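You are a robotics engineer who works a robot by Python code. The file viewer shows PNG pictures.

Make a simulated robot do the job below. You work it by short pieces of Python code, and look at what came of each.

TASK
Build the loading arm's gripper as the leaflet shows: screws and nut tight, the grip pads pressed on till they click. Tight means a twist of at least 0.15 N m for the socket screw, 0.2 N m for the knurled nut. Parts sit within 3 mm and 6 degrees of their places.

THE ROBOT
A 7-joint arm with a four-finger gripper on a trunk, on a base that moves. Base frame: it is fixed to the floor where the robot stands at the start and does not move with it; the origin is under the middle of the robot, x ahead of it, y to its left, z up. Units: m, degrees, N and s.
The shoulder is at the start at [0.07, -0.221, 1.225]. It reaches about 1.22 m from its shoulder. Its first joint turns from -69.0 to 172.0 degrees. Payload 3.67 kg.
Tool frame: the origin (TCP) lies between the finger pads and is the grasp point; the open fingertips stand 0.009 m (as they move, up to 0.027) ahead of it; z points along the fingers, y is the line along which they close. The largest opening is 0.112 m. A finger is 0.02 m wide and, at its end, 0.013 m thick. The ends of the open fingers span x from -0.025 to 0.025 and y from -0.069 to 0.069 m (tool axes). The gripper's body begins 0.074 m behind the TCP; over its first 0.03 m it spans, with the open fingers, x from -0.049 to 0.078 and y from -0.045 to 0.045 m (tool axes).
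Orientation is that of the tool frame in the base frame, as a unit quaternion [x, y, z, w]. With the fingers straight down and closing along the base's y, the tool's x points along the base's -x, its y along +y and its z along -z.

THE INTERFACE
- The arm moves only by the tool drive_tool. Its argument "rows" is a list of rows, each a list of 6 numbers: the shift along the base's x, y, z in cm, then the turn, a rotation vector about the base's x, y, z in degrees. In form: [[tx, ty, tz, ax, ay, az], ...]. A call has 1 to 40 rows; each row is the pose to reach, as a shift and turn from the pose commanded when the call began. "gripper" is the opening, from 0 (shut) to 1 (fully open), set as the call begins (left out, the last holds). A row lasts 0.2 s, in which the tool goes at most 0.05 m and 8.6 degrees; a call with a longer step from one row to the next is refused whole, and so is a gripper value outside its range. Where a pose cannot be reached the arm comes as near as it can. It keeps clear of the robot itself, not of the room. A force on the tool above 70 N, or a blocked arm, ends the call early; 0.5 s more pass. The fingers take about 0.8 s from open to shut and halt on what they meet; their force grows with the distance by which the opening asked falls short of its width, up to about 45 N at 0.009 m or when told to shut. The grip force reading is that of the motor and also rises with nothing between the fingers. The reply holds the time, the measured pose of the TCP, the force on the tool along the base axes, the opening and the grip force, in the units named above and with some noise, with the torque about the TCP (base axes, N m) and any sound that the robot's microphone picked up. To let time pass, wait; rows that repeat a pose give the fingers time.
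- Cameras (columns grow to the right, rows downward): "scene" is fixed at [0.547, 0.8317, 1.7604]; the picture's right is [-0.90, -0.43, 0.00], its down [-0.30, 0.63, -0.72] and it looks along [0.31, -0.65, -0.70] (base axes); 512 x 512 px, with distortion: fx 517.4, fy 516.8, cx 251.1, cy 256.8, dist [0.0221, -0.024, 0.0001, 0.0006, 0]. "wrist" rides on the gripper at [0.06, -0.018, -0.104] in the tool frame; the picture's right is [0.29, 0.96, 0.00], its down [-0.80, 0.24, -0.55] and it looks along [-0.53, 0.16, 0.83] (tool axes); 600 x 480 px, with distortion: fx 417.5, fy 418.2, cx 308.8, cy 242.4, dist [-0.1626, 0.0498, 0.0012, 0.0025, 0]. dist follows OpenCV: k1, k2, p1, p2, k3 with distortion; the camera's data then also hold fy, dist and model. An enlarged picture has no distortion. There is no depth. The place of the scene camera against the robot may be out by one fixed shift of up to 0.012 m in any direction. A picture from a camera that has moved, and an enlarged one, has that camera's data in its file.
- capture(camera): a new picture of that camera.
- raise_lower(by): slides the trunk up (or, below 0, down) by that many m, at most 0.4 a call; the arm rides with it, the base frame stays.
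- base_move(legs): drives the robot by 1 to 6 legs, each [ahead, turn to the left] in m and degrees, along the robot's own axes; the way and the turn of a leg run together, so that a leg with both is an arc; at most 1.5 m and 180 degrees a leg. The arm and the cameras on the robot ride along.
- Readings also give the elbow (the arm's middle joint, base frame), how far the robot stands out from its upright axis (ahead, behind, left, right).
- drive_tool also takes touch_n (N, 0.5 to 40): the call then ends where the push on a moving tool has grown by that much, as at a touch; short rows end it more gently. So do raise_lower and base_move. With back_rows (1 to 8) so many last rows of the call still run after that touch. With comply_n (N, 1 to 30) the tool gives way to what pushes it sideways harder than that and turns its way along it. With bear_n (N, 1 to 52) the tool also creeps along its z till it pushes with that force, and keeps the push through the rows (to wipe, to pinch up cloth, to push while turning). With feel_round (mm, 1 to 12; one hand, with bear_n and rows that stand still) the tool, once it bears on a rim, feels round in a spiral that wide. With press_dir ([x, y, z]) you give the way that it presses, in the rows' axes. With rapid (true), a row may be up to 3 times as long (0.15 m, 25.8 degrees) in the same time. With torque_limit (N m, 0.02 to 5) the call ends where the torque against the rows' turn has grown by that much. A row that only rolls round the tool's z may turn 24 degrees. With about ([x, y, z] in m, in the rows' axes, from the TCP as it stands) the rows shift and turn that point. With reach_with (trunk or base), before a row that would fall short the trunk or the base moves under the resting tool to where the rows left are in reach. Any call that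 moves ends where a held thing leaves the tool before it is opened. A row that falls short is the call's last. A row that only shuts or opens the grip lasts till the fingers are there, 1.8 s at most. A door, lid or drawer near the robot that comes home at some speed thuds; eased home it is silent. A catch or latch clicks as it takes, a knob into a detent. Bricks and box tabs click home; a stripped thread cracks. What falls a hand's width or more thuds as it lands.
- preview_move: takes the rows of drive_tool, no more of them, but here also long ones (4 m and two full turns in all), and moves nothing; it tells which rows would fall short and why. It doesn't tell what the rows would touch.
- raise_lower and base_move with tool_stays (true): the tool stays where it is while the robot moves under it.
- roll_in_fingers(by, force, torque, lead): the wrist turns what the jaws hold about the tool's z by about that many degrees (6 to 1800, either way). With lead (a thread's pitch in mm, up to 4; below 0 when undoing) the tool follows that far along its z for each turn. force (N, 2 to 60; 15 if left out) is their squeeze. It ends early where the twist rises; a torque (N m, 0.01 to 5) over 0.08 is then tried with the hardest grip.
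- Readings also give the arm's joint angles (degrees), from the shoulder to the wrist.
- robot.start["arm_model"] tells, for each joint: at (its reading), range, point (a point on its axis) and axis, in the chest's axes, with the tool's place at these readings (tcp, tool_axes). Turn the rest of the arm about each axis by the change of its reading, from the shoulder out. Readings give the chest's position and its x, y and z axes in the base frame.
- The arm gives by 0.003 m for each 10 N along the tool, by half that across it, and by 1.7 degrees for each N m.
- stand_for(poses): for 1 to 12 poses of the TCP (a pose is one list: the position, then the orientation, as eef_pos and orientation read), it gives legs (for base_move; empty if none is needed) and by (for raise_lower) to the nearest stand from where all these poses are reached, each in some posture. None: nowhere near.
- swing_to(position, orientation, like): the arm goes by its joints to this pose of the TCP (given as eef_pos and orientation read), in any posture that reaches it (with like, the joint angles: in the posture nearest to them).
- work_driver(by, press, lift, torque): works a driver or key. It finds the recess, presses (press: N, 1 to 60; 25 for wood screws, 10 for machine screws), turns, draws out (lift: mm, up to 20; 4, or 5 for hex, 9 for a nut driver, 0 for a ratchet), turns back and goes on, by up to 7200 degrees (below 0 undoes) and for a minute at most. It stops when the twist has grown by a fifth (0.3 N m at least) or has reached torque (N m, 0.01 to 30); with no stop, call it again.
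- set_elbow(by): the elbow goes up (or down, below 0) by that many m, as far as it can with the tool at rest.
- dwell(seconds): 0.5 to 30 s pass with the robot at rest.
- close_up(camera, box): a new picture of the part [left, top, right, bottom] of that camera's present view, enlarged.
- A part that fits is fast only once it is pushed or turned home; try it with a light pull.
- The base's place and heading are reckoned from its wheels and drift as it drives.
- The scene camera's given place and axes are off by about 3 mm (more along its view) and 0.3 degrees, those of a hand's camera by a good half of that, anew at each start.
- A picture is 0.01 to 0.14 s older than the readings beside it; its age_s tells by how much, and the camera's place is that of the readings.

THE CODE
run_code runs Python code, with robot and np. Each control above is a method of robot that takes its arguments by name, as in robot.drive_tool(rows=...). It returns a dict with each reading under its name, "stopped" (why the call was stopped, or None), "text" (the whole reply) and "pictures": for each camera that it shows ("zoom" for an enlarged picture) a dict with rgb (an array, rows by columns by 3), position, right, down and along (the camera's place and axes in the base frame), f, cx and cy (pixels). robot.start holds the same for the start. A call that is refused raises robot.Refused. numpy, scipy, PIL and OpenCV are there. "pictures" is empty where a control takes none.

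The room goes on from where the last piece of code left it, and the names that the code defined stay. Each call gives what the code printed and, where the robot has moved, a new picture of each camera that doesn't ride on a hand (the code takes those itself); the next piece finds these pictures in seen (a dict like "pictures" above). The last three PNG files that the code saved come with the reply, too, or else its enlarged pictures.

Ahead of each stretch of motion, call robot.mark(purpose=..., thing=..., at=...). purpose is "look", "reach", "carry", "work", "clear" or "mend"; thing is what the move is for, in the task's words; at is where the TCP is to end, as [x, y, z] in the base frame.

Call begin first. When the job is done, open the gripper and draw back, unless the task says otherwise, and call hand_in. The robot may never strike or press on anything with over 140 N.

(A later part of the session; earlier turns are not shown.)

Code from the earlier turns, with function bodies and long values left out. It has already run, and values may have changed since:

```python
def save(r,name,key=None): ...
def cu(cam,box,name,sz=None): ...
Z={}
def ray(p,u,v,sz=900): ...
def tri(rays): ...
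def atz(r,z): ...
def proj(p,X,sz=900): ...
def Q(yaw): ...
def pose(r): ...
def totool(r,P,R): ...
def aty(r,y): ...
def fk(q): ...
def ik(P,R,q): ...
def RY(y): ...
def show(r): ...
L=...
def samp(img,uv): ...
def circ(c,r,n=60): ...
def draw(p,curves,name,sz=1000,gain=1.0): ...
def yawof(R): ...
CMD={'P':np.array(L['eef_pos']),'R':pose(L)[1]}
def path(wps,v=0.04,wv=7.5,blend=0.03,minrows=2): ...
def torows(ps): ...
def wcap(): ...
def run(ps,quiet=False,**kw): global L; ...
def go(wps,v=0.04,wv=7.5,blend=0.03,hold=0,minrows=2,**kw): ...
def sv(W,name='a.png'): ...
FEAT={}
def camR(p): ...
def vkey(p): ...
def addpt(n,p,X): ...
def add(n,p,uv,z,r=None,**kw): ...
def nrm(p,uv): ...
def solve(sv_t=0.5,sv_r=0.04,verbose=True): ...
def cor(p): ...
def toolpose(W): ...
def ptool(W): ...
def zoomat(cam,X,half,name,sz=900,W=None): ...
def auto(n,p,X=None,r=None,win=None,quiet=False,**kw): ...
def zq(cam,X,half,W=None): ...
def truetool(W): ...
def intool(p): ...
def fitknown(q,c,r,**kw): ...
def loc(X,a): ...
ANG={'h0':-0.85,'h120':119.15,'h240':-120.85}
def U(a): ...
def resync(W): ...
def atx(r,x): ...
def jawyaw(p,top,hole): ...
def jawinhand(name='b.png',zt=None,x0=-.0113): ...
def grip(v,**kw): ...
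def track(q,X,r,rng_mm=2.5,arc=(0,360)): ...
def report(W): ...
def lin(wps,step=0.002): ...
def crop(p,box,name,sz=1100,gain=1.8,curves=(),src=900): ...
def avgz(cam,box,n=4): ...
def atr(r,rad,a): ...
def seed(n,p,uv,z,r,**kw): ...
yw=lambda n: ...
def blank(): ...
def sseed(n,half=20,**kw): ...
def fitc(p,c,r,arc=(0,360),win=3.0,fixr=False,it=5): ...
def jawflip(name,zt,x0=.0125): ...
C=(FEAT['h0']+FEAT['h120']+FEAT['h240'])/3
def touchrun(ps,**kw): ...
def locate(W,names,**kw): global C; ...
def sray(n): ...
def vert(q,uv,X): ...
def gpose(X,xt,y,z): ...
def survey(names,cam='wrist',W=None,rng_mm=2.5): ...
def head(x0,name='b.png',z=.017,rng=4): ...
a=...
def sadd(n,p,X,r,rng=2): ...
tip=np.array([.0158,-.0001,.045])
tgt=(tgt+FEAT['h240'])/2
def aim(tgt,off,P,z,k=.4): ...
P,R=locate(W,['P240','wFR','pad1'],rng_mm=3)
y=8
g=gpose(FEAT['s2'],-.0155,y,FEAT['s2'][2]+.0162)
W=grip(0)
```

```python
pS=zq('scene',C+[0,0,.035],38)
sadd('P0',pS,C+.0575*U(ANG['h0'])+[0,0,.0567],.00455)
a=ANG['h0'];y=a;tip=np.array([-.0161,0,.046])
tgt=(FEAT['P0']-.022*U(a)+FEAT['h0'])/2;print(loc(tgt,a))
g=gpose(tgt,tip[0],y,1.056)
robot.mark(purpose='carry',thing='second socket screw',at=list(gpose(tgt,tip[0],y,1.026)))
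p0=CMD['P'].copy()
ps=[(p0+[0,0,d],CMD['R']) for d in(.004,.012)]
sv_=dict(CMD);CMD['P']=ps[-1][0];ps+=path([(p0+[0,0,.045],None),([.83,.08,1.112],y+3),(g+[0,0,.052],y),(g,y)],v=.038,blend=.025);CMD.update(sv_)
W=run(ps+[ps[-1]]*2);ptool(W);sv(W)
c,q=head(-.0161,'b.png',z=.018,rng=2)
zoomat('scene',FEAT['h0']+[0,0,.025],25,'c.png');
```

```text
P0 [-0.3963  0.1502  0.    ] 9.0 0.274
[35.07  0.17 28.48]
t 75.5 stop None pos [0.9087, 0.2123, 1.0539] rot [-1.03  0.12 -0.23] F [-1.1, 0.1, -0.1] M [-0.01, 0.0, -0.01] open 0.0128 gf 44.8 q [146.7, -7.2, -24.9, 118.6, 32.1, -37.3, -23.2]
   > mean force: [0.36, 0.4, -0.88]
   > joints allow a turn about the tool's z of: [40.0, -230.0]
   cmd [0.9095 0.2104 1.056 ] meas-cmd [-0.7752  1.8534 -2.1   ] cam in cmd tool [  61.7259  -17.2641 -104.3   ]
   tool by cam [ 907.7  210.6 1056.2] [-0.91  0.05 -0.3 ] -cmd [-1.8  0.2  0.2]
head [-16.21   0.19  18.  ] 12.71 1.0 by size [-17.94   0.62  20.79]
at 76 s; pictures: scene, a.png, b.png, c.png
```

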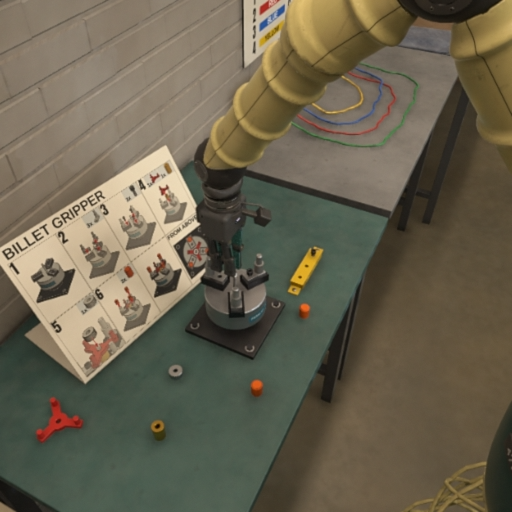

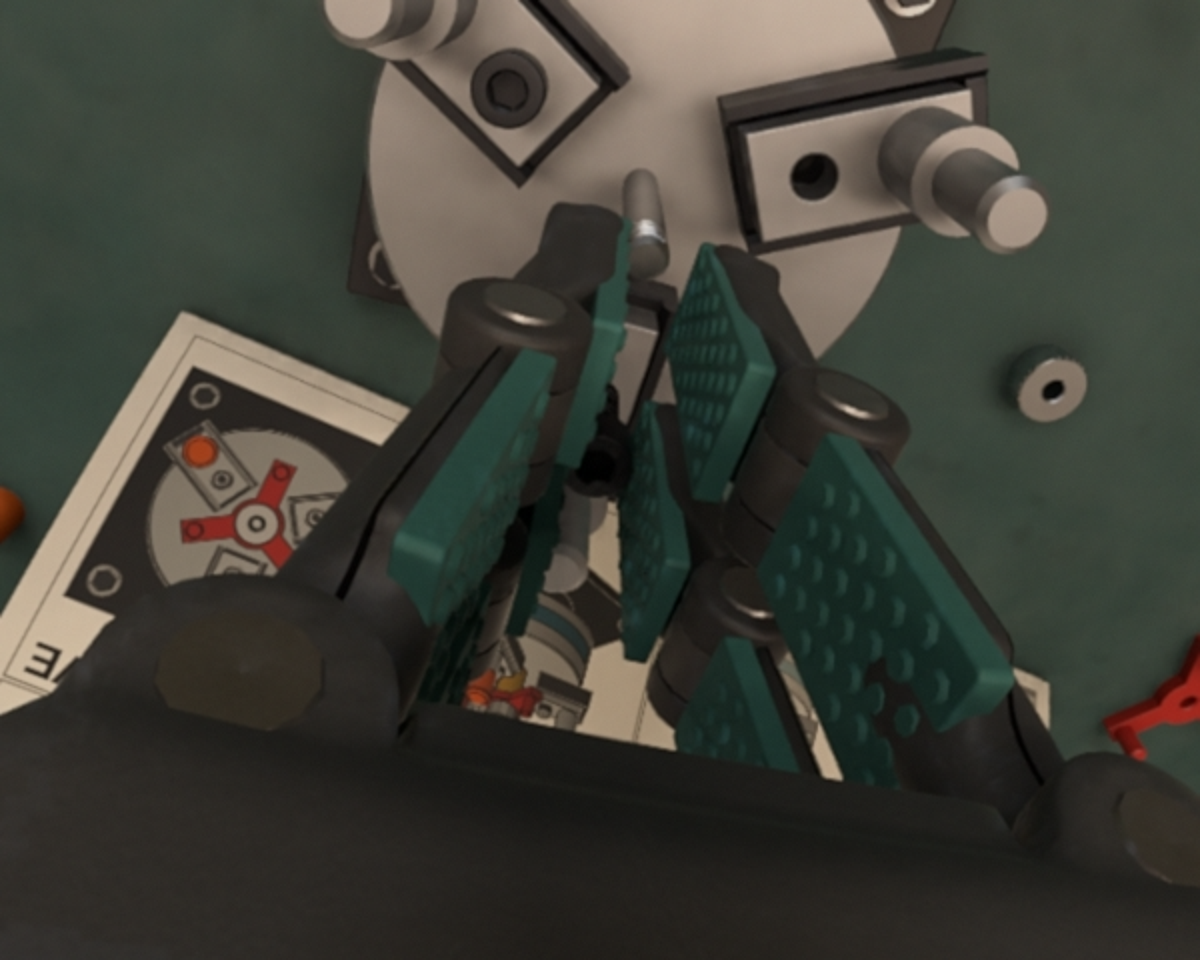

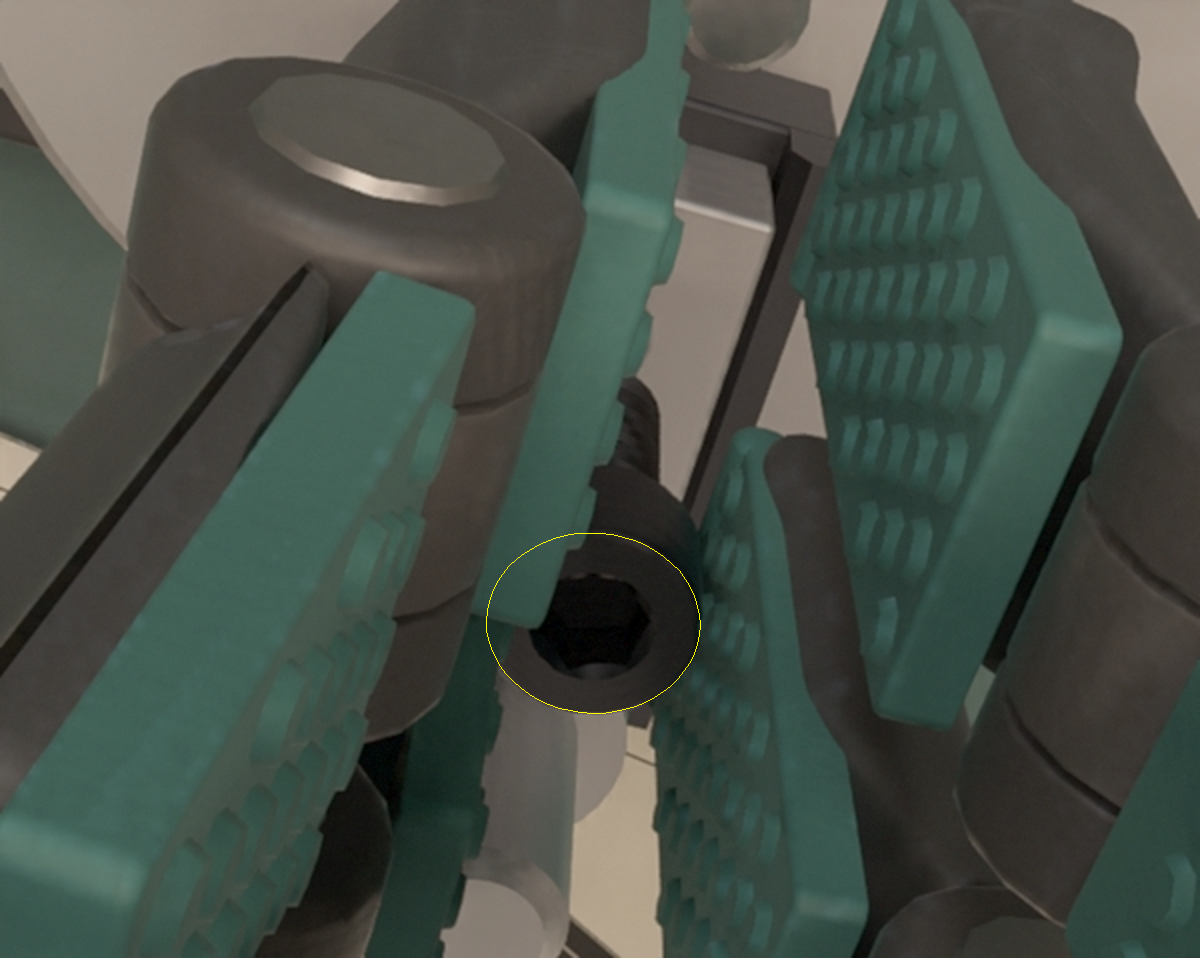

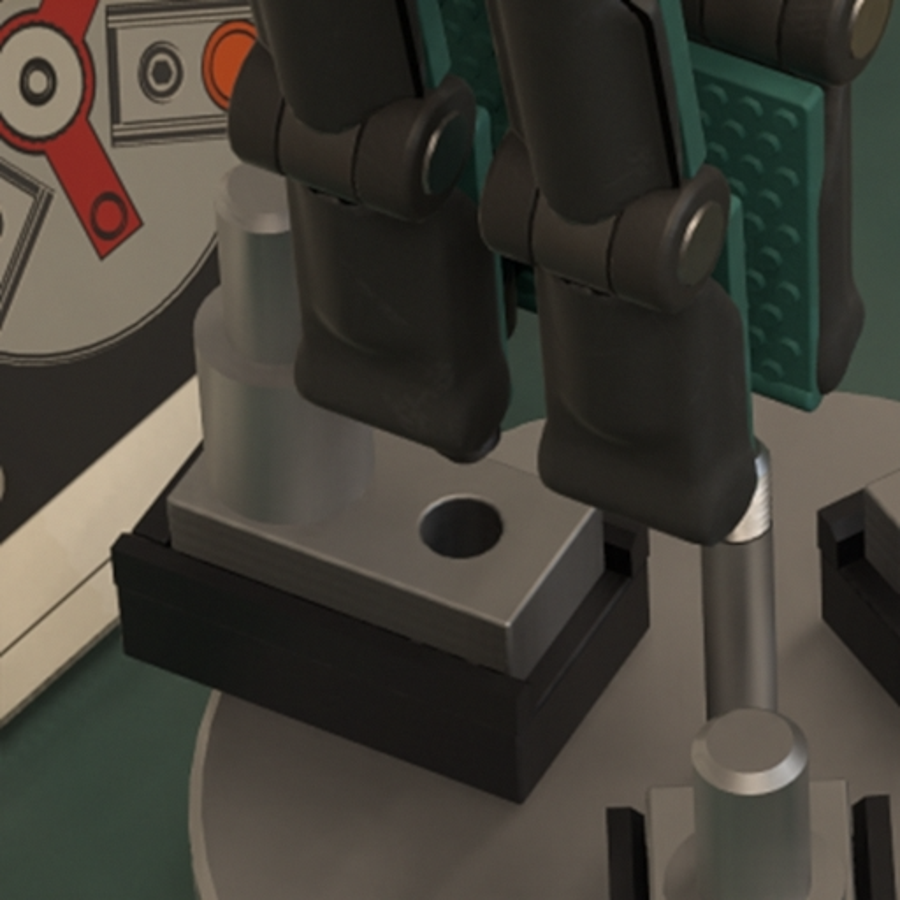

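```python
sadd('S240',pS,FEAT['h240']+[0,0,.0253],.0065)
NM=['P120','nut','S240']
P,R=locate(W,NM,rng_mm=3);print('tip',loc(P+R@tip,a),loc(tgt,a),'P120',loc(FEAT['P120'],119.15),'S240',loc(FEAT['S240'],-120.85))
qq=cor(zq('wrist',FEAT['J120'],40,W));cj,rr,e=track(qq,FEAT['h120']+[0,0,.0123],.0048);print('J120',loc(cj,119.15),rr,e)
def insert(tgt,tip,P,NM,a):
    global W
    z1=C[2]+.0165+tip[2];g=aim(tgt,tip,P,z1);dz=CMD['P'][2]-z1
    W=touchrun([(g+[0,0,d*dz],CMD['R']) for d in(.78,.45,.17,0)],touch_n=4)
    P,R=locate(W,NM,rng_mm=3);e=loc(P+R@tip,a)-loc(tgt,a);print('tip',loc(P+R@tip,a),'err',e)
    if np.hypot(*e[:2])>1.5 or L['stopped']: return P,R
    g=aim(tgt,tip,P,z1,k=.6)
    W=touchrun([(g-[0,0,d],CMD['R']) for d in(.002,.0045,.007,.010,.013,.015,.0165,.018,.0195,.021,.0225)],touch_n=4)
    P,R=locate(W,NM,rng_mm=3);print('tip',loc(P+R@tip,a));return P,R
P,R=insert(tgt,tip,P,NM,a)
c,q=head(-.0161,'b.png',z=.018,rng=2)
zoomat('scene',FEAT['h0']+[0,0,.025],25,'c.png');
```

```text
S240 [-0.0721  0.2836  0.    ] 12.95 0.098
   P120 [-0.26 -1.34] d 9.06 e 0.01 
   nut [-0.21 -0.08] d 25.36 e 0.033 
   S240 [-0.32 -1.06] d 13.0 e 1.0 REJECTED
scene [ 8.0802 -1.2536 -7.504  -0.2092 -0.0816  0.0533] mount(tool) [-0.3042 -0.8064 -1.0495] [ 0.032  -0.039  -0.0676] pads [ 0.1333  0.0334  0.0346 -0.0828] rms 0.018748062574578513 0.1339545893545833
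true tool [ 908.12  210.86 1056.03] [-0.88  0.08 -0.31] -cmd [-1.35  0.42  0.03]
tip [33.67  0.32 27.02] [35.09  0.18 28.48] P120 [56.33 -0.06 56.04] S240 [34.95 -0.02 25.03]
J120 [33.8   0.04 12.31] 0.004804071159256631 1.0
t 76.7 stop None pos [0.9102, 0.2106, 1.0454] rot [-1.03  0.23 -0.23] F [-0.8, -0.5, -1.3] M [0.06, 0.02, -0.01] open 0.0128 gf 45.0 q [145.9, -6.6, -24.5, 118.5, 32.3, -36.4, -23.4]
   > joints allow a turn about the tool's z of: [40.0, -230.0]
   cmd [0.91   0.2103 1.0455] meas-cmd [ 0.1845  0.3196 -0.0896] cam in cmd tool [  59.4675  -17.1645 -103.8104]
   P120 [0.02 0.1 ] d 9.05 e 0.011 
   nut [-0.23  0.04] d 26.03 e 0.066 
   S240 [-0.01 -0.16] d 13.03 e 0.018 
scene [ 8.2516 -1.3277 -7.3967 -0.2193 -0.0754  0.0495] mount(tool) [-0.2988 -0.8215 -1.0335] [ 0.0251 -0.0344 -0.0674] pads [ 0.1301  0.0332  0.029  -0.0824] rms 0.01834464574009838 0.1337473966709399
true tool [ 910.25  210.64 1045.1 ] [-0.88  0.15 -0.19] -cmd [ 0.23  0.36 -0.39]
tip [35.75  0.22 16.07] err [  0.66   0.05 -12.41]
t 79.5 stop stopped in row 11: the force on the tool changed by as much as was asked; the commanded pose now lies on the row's line, as far along as the tool got pos [0.909, 0.2105, 1.0242] rot [-1.03  0.   -0.11] F [0.0, -2.8, -1.5] M [-0.06, 0.0, -0.01] open 0.0128 gf 44.6 q [144.5, -5.6, -23.7, 118.8, 32.8, -33.8, -23.7]
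   > joints allow a turn about the tool's z of: [50.0, -230.0]
   > stopped in row 11: the force on the tool changed by as much as was asked; the commanded pose now lies on the row's line, as far along as the tool got
   cmd [0.9093 0.2102 1.023 ] meas-cmd [-0.3355  0.2695  1.2104] cam in cmd tool [  59.2837  -17.4118 -106.4104]
   cmd now [0.9093 0.2102 1.0248]
   P120 [0.56 0.24] d 9.09 e 0.01 
   nut [0.75 0.42] d 26.14 e 0.069 
   S240 [ 0.51 -0.07] d 13.1 e 0.018 
scene [ 8.2837 -1.343  -7.3747 -0.2198 -0.0747  0.0524] mount(tool) [-0.2886 -0.8209 -1.0466] [ 0.0246 -0.0359 -0.069 ] pads [ 0.1358  0.0334  0.0351 -0.0836] rms 0.018157003252795616 0.13412097904349718
true tool [ 909.93  210.25 1025.13] [-1.   -0.13 -0.25] -cmd [0.6  0.02 0.29]
tip [35.64 -0.25 -3.85]
head [-16.23   0.11  18.  ] 12.81 1.0 by size [-17.36   0.39  19.83]
at 80 s; pictures: scene, b.png, c.png
```

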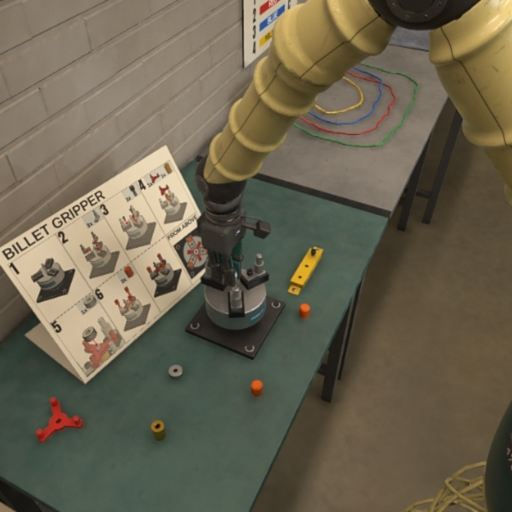

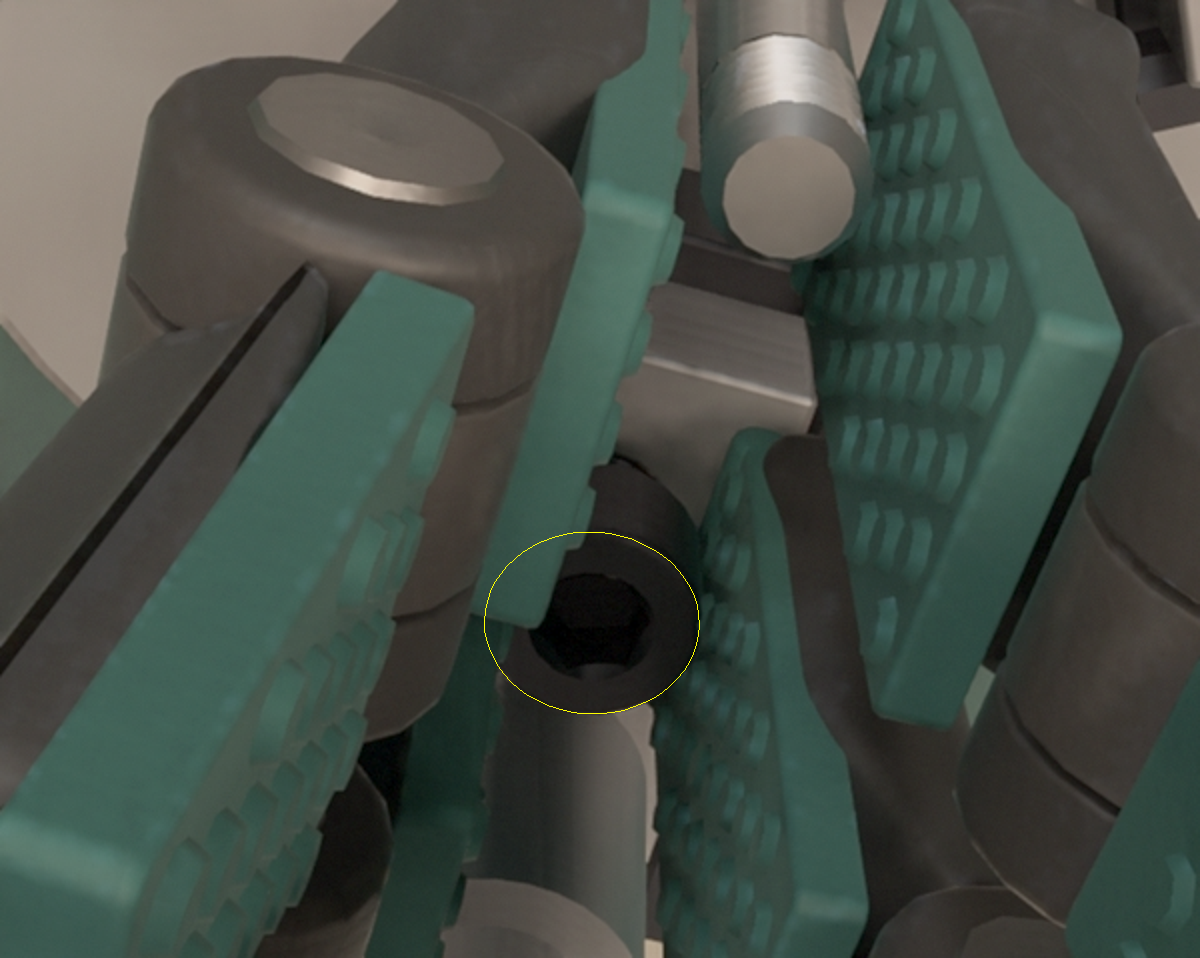

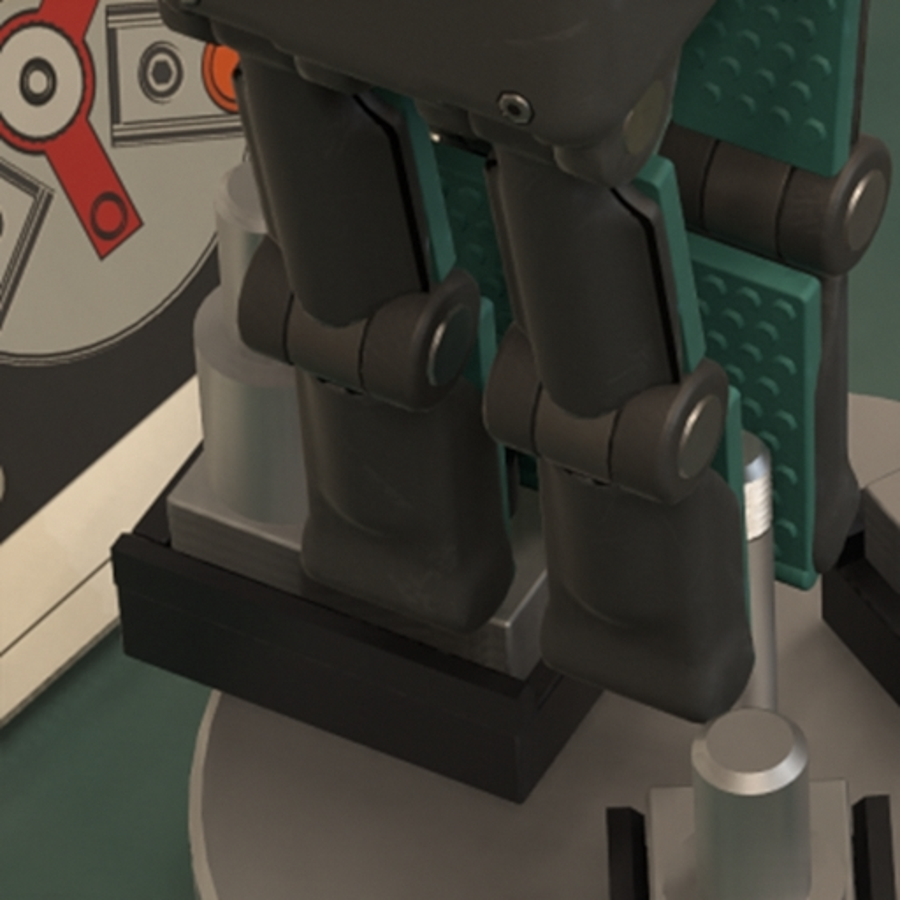

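```python
robot.mark(purpose='clear',thing='second socket screw',at=list(CMD['P']+[0,0,.06]))
W=grip(.22)
y=-35
FEAT['s3']=2*FEAT['s2']-FEAT['s1'];print(FEAT['s3'],atz(sray('s3'),FEAT['s3'][2]))
g=gpose(FEAT['s3'],.0158,y,FEAT['s3'][2]+.0158)
robot.mark(purpose='reach',thing='third socket screw',at=list(g))
W=go([(CMD['P']+[0,0,.04],None),(CMD['P']+[-.003,-.005,.075],-3),(g+[.015,.03,.15],y+8),(g+[0,0,.04],y),(g,y)],blend=.03,gripper=.25,hold=2,v=.038);ptool(W)
c,q=head(.0158,'b.png')
pS=zoomat('scene',C+[0,0,.03],36,'c.png');
```

```text
t 80.2 stop None pos [0.9096, 0.212, 1.0252] rot [-1.03  0.23  0.23] F [-0.9, -0.1, 0.0] M [0.0, 0.01, 0.0] open 0.0245 gf 0.1 q [144.5, -5.3, -23.5, 118.8, 32.8, -34.1, -23.7]
   > mean force: [-0.17, -0.89, -0.66]
   > joints allow a turn about the tool's z of: [50.0, -230.0]
   cmd [0.9093 0.2102 1.0248] meas-cmd [0.2645 1.7695 0.3565] cam in cmd tool [  60.588   -17.1312 -104.3565]
[ 0.8069 -0.0283  0.9116] [ 0.8069 -0.0283  0.9116]
t 83.5 stop None pos [0.8197, -0.0352, 0.9267] rot [-34.91   0.04   0.25] F [-1.0, -0.3, -1.1] M [0.02, 0.0, -0.01] open 0.0286 gf 0.1 q [142.5, 18.3, -39.6, 124.9, 37.4, -19.1, -22.4]
   > mean force: [-0.18, 0.2, -0.44]
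   > joints allow a turn about the tool's z of: [220.0, -240.0]
   cmd [ 0.8199 -0.0374  0.9274] meas-cmd [-0.1633  2.1654 -0.7302] cam in cmd tool [  63.6673  -18.498  -103.6698]
   tool by cam [816.5 -35.2 927. ] [-34.93   0.07   0.21] -cmd [-3.4  2.1 -0.5]
head [13.15 -0.66 17.  ] 13.15 0.06 by size [13.69 -0.87 15.59]
at 83 s; pictures: scene, b.png, c.png
```

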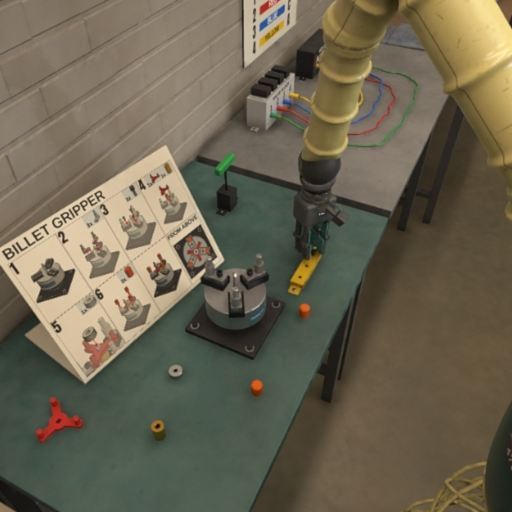

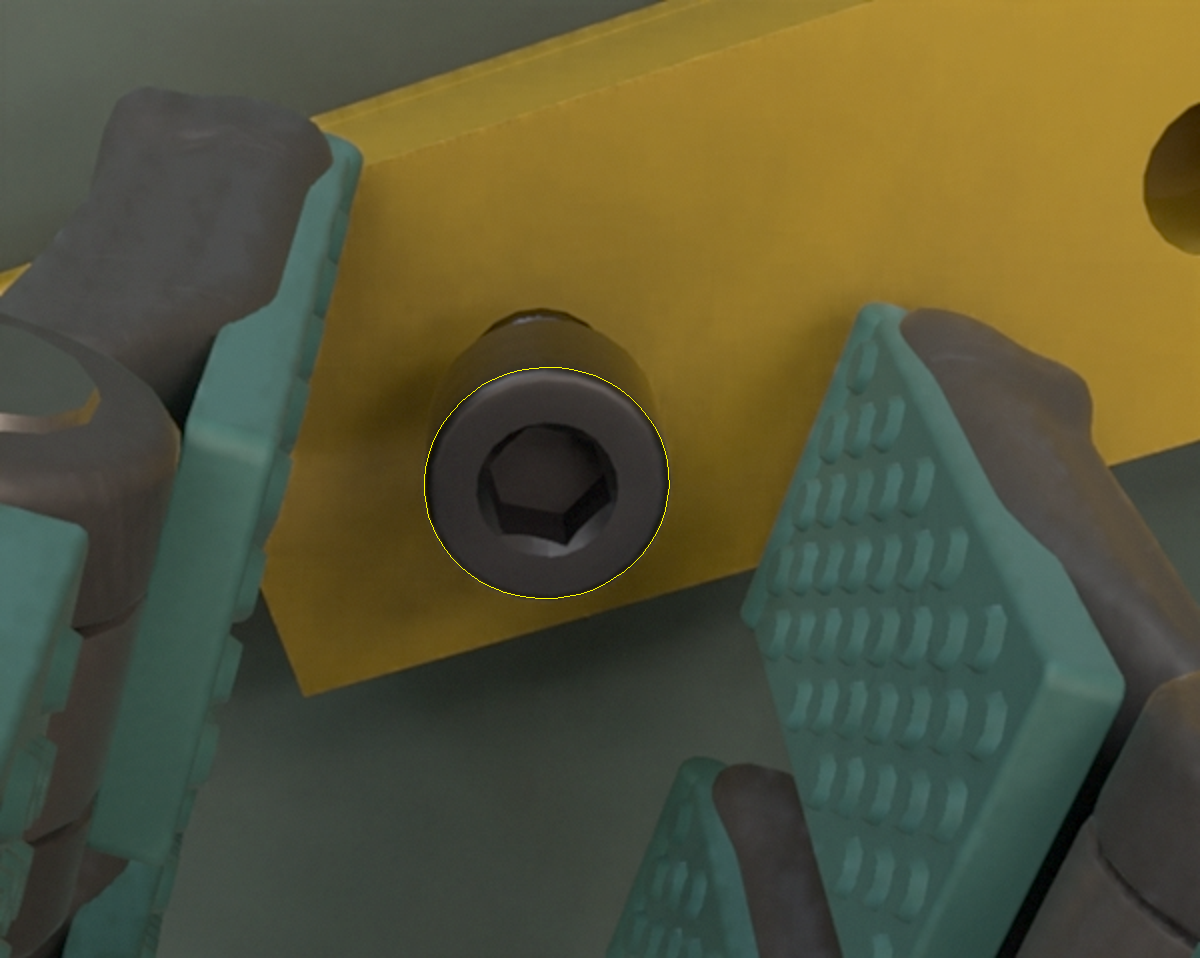

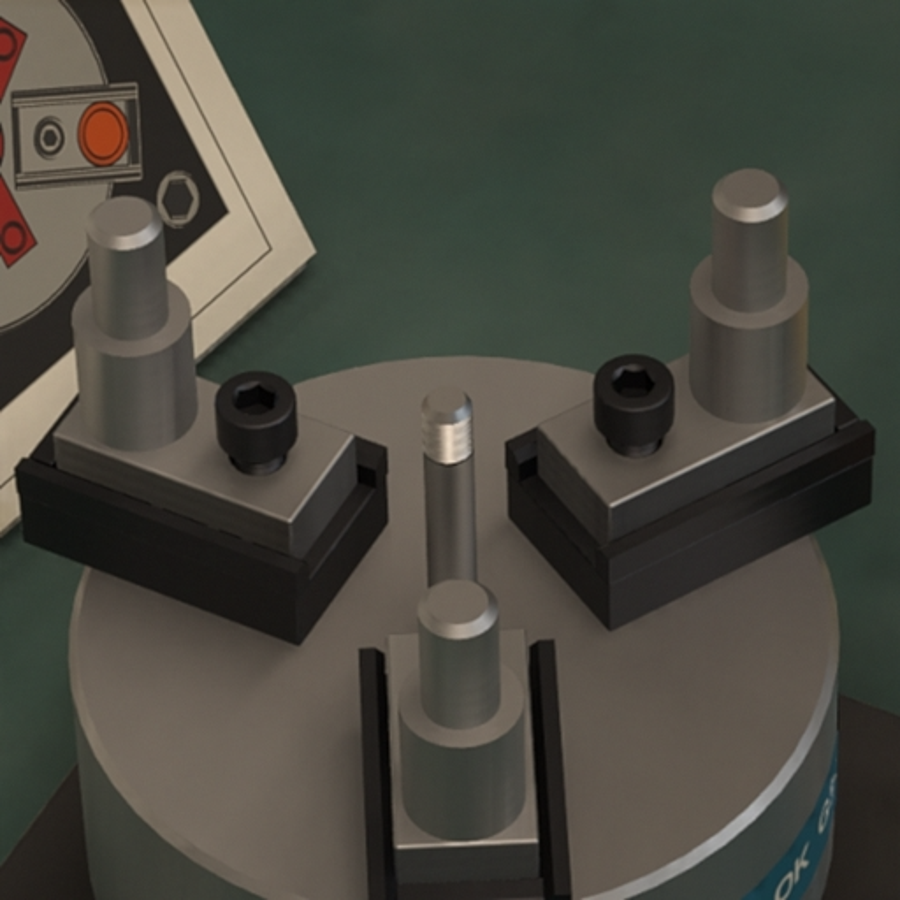

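```python
pp=CMD['P']+CMD['R']@[-.0014,-.0005,-.0013]
W=run([(pp,CMD['R'])],quiet=True);c,q=head(.0158,'a.png')
W=grip(0);c3,q=head(c[0],'a.png',rng=1.5)
a=ANG['h120'];y=a-180;tip=np.array([c3[0],0,.045])
tgt=C+.0344*U(a)
g=gpose(tgt,tip[0],y,1.056)
robot.mark(purpose='carry',thing='third socket screw',at=list(gpose(tgt,tip[0],y,1.026)))
def liftpath(wps,first=(.004,.012),**kw):
    p0=CMD['P'].copy();ps=[(p0+[0,0,d],CMD['R']) for d in first]
    sv_=dict(CMD);CMD['P']=ps[-1][0];ps+=path(wps,**kw);CMD.update(sv_);return ps
ps=liftpath([(CMD['P']+[0,0,.045],None),([.835,.06,1.112],y+10),(g+[0,0,.052],y),(g,y)],v=.038,blend=.025)
W=run(ps+[ps[-1]]*2);ptool(W);sv(W,'c.png')
c,q=head(tip[0],'b.png',rng=2)
print(fitc(q,[tip[0],0,.0425],.004,arc=(-60,70),win=5,fixr=True))
```

```text
head [16.15 -1.41 17.  ] 12.86 0.04 by size [15.69 -1.23 18.28]
t 84.5 stop None pos [0.8201, -0.0379, 0.9284] rot [-34.91   0.01   0.36] F [0.4, -0.1, 0.1] M [0.02, -0.02, 0.0] open 0.0129 gf 45.3 q [142.6, 18.2, -39.9, 124.8, 37.2, -19.5, -22.3]
   > mean force: [0.02, -0.05, -0.25]
   > joints allow a turn about the tool's z of: [220.0, -240.0]
   cmd [ 0.8207 -0.0386  0.9287] meas-cmd [-0.6233  0.678  -0.3302] cam in cmd tool [  62.1426  -18.5137 -104.1698]
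head [15.78 -0.3  17.  ] 12.69 1.0 by size [14.69  0.16 20.  ]
t 88.2 stop None pos [0.8815, 0.229, 1.0527] rot [-60.51  -0.06   0.1 ] F [0.2, 0.2, 0.2] M [0.0, 0.01, 0.02] open 0.0129 gf 44.9 q [147.2, -12.0, -25.5, 122.3, 39.6, -37.9, 31.3]
   > mean force: [-0.04, 0.47, -0.17]
   > joints allow a turn about the tool's z of: [10.0, -300.0]
   cmd [0.8814 0.2268 1.056 ] meas-cmd [ 0.0718  2.1831 -3.3   ] cam in cmd tool [  60.8697  -17.609  -102.9   ]
   tool by cam [ 881.2  228.  1054.7] [-60.67   0.15   0.07] -cmd [-0.2  1.2 -1.3]
head [15.92 -0.23 17.  ] 12.99 1.0 by size [15.9  -0.22 17.06]
(array([ 0.0158, -0.0003,  0.0425]), 0.004, 0.024243029620156543)
at 88 s; pictures: scene, a.png, c.png, b.png
```

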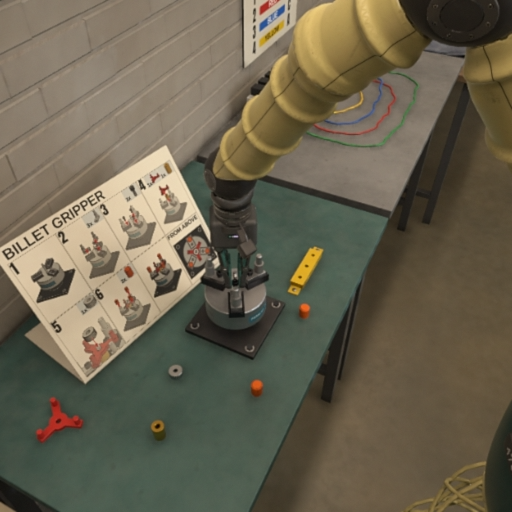

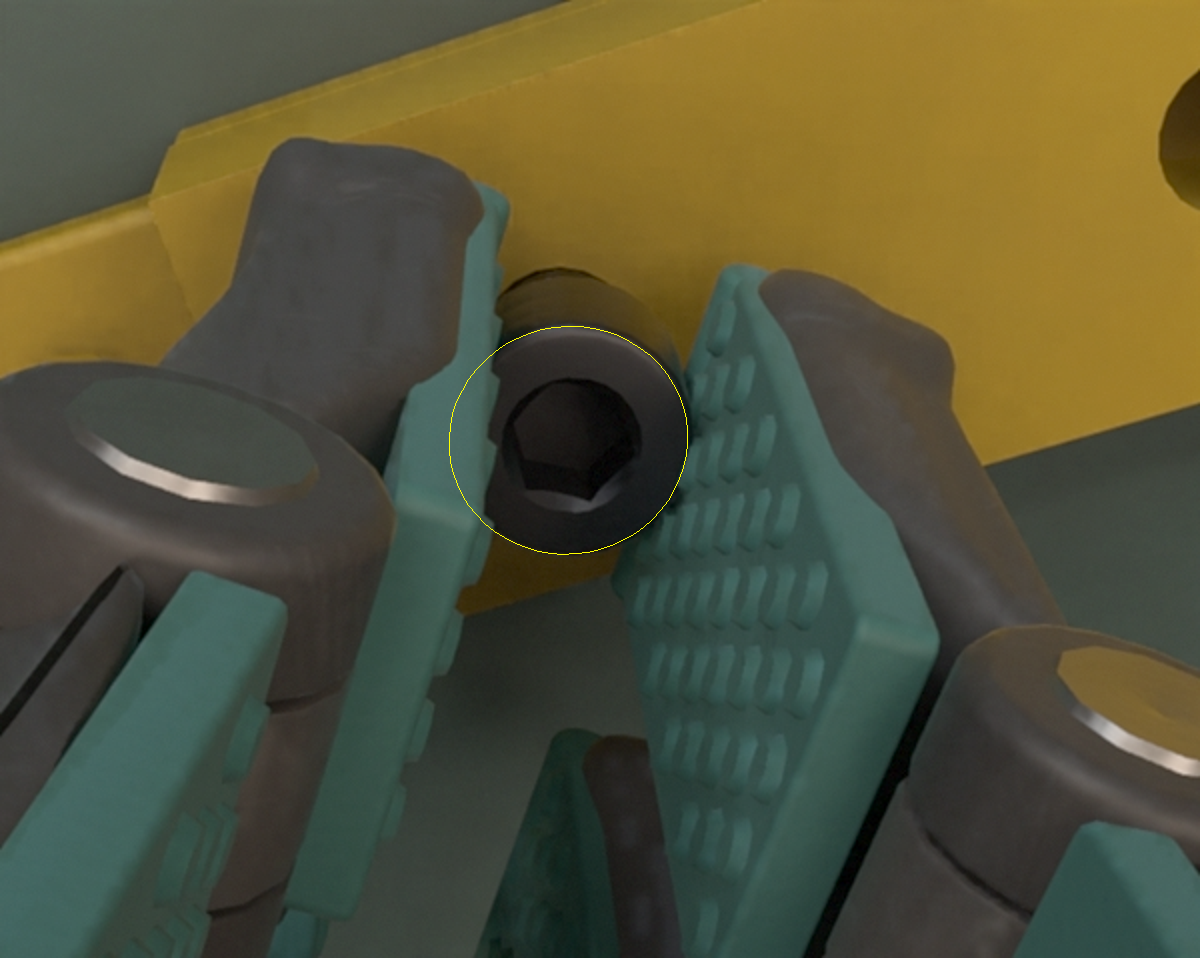

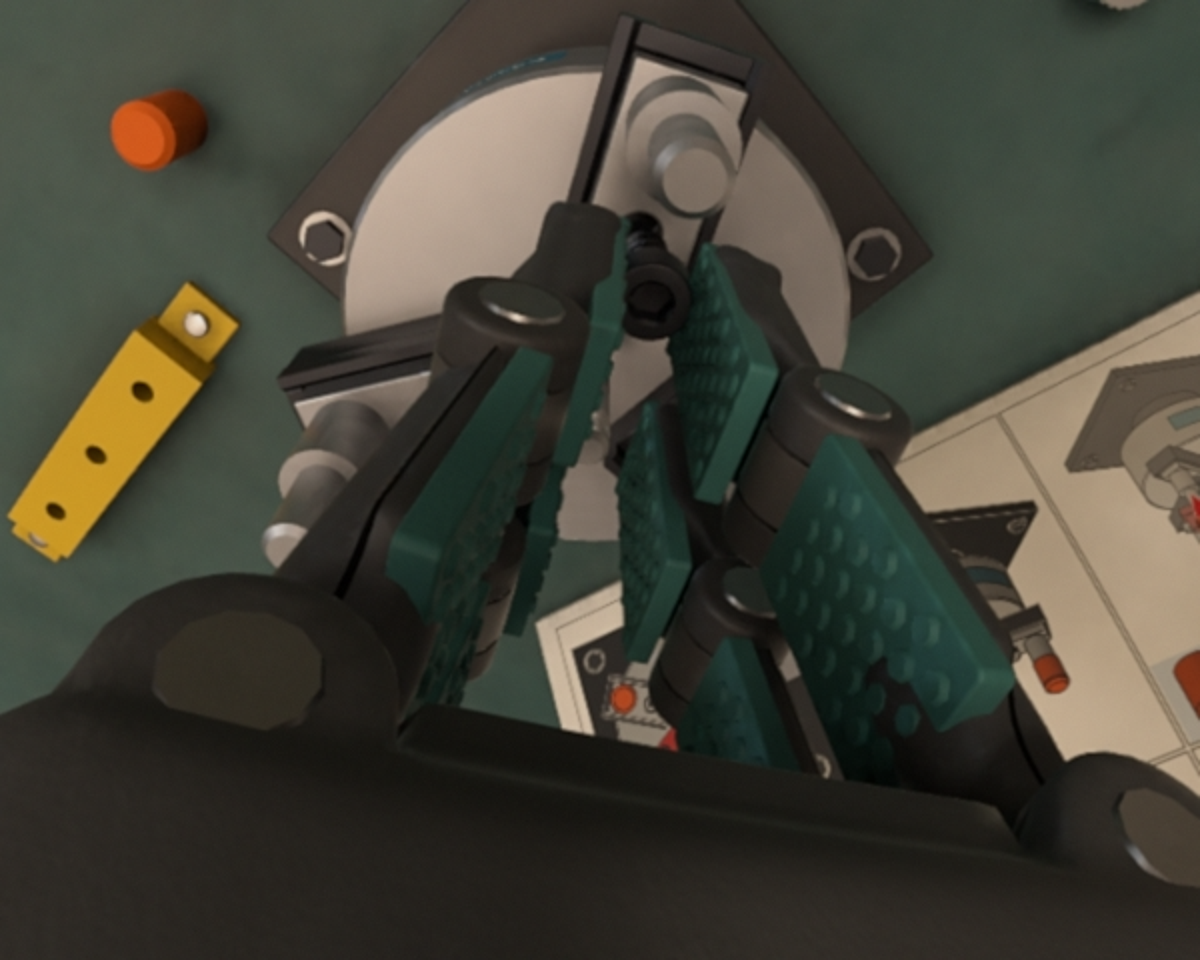

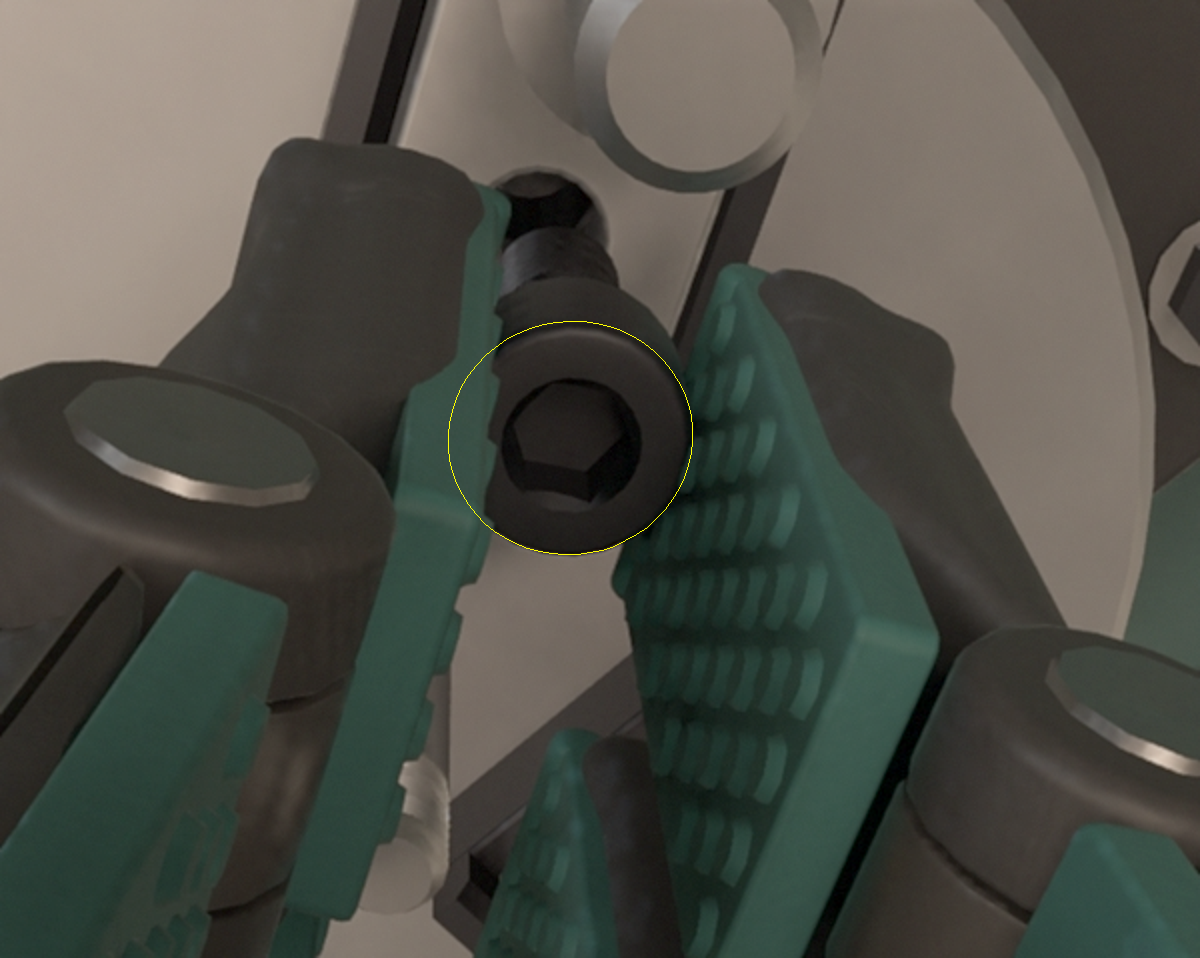

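```python
NM=['P120','wFL','wNR','pad2'];tip=np.array([.0157,-.0002,.045])
P,R=locate(W,NM,rng_mm=3);print('tip',loc(P+R@tip,a))
z1=C[2]+.0165+tip[2];g=aim(tgt,tip,P,z1);dz=CMD['P'][2]-z1
W=touchrun([(g+[0,0,d*dz],CMD['R']) for d in(.78,.45,.17,0)],touch_n=4)
P,R=locate(W,NM,rng_mm=3);e=loc(P+R@tip,a)-loc(tgt,a);print('tip',loc(P+R@tip,a),'err',e)
if np.hypot(*e[:2])<1.5 and not L['stopped']:
    g=aim(tgt,tip,P,z1,k=.6)
    W=touchrun([(g-[0,0,d]+U(a)*.0007*np.clip((d-.007)/.006,0,1),CMD['R']) for d in(.002,.0045,.007,.010,.013,.015,.0165,.018,.0195,.021,.0225)],touch_n=4)
    P,R=locate(W,NM[1:],rng_mm=3);print('tip',loc(P+R@tip,a))
c,q=head(tip[0],'b.png',rng=2)
zoomat('scene',FEAT['h120']+[0,0,.025],25,'c.png');
Z['key']=cu('scene',[200,148,264,212],'a.png',1100)
```

```text
P120 [ 0.36 -0.57] d 9.1 e 0.011 
   wFL [-0.09 -0.79] d 17.96 e 0.059 
   wNR [-0.22 -1.12] d 18.01 e 0.096 
   pad2 [-0.26 -0.78] d 16.12 e 0.034 
scene [ 8.72   -1.2014 -7.6185 -0.2079 -0.0495  0.0338] mount(tool) [-0.2994 -0.8879 -1.0839] [ 0.0313 -0.0102 -0.0625] pads [ 0.1528  0.0342  0.0552 -0.0856] rms 0.02197659972847568 0.13355434831027582
true tool [ 881.04  228.52 1054.56] [-60.62   0.08   0.11] -cmd [-0.39  1.7  -1.44]
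tip [36.11 -0.25 26.46]
t 89.4 stop None pos [0.8812, 0.2274, 1.0439] rot [-60.51  -0.02   0.26] F [0.2, 0.0, 0.6] M [-0.01, -0.02, 0.01] open 0.0129 gf 44.7 q [146.4, -11.3, -25.1, 122.3, 40.0, -36.8, 31.0]
   > joints allow a turn about the tool's z of: [10.0, -300.0]
   cmd [0.8817 0.2263 1.0446] meas-cmd [-0.5216  1.1011 -0.7356] cam in cmd tool [  61.1643  -17.895  -103.7644]
   P120 [-1.03  0.53] d 9.05 e 0.014 
   wFL [-1.3   0.39] d 17.92 e 0.071 
   wNR [-0.85  0.29] d 17.92 e 0.104 
   pad2 [-0.67  0.41] d 16.05 e 0.032 
scene [ 8.6366 -0.6861 -7.7697 -0.1876 -0.0413  0.0232] mount(tool) [-0.3399 -0.8734 -1.0797] [ 0.0451 -0.0082 -0.0624] pads [ 0.1452  0.0338  0.0498 -0.0828] rms 0.022822927936604044 0.1334576520344571
true tool [ 882.16  227.29 1044.8 ] [-60.62   0.03   0.09] -cmd [0.44 0.99 0.16]
tip [34.41 -0.65 16.79] err [ 0.06 -0.62 16.8 ]
t 91.8 stop stopped in row 10: the force on the tool changed by as much as was asked; the commanded pose now lies on the row's line, as far along as the tool got pos [0.8815, 0.2275, 1.0251] rot [-60.51  -0.12   0.2 ] F [-1.1, 0.2, 0.0] M [0.02, 0.0, 0.02] open 0.0129 gf 44.9 q [145.0, -10.2, -24.2, 122.5, 40.7, -34.5, 30.3]
   > joints allow a turn about the tool's z of: [20.0, -300.0]
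   > stopped in row 10: the force on the tool changed by as much as was asked; the commanded pose now lies on the row's line, as far along as the tool got
   cmd [0.881  0.227  1.0221] meas-cmd [0.5367 0.5024 2.9644] cam in cmd tool [  59.5835  -18.1374 -107.9644]
   cmd now [0.881  0.227  1.0255]
   wFL [ 0.15 -0.37] d 17.97 e 0.081 
   wNR [ 0.5  -0.33] d 17.92 e 1.0 REJECTED
   pad2 [ 0.63 -0.29] d 16.04 e 0.022 
scene [ 8.753  -0.8853 -7.7618 -0.1951 -0.04    0.0187] mount(tool) [-0.3345 -0.8701 -1.1143] [ 0.0518 -0.0104 -0.0623] pads [ 0.157   0.035   0.0661 -0.0848] rms 0.02274684094494181 0.1338304795381668
true tool [ 880.89  227.43 1026.34] [-60.56   0.02   0.17] -cmd [-0.07  0.44  0.81]
tip [35.22  0.34 -1.66]
head [15.93 -0.2  17.  ] 12.95 1.0 by size [15.77 -0.14 17.44]
at 92 s; pictures: scene, b.png, c.png, a.png
```

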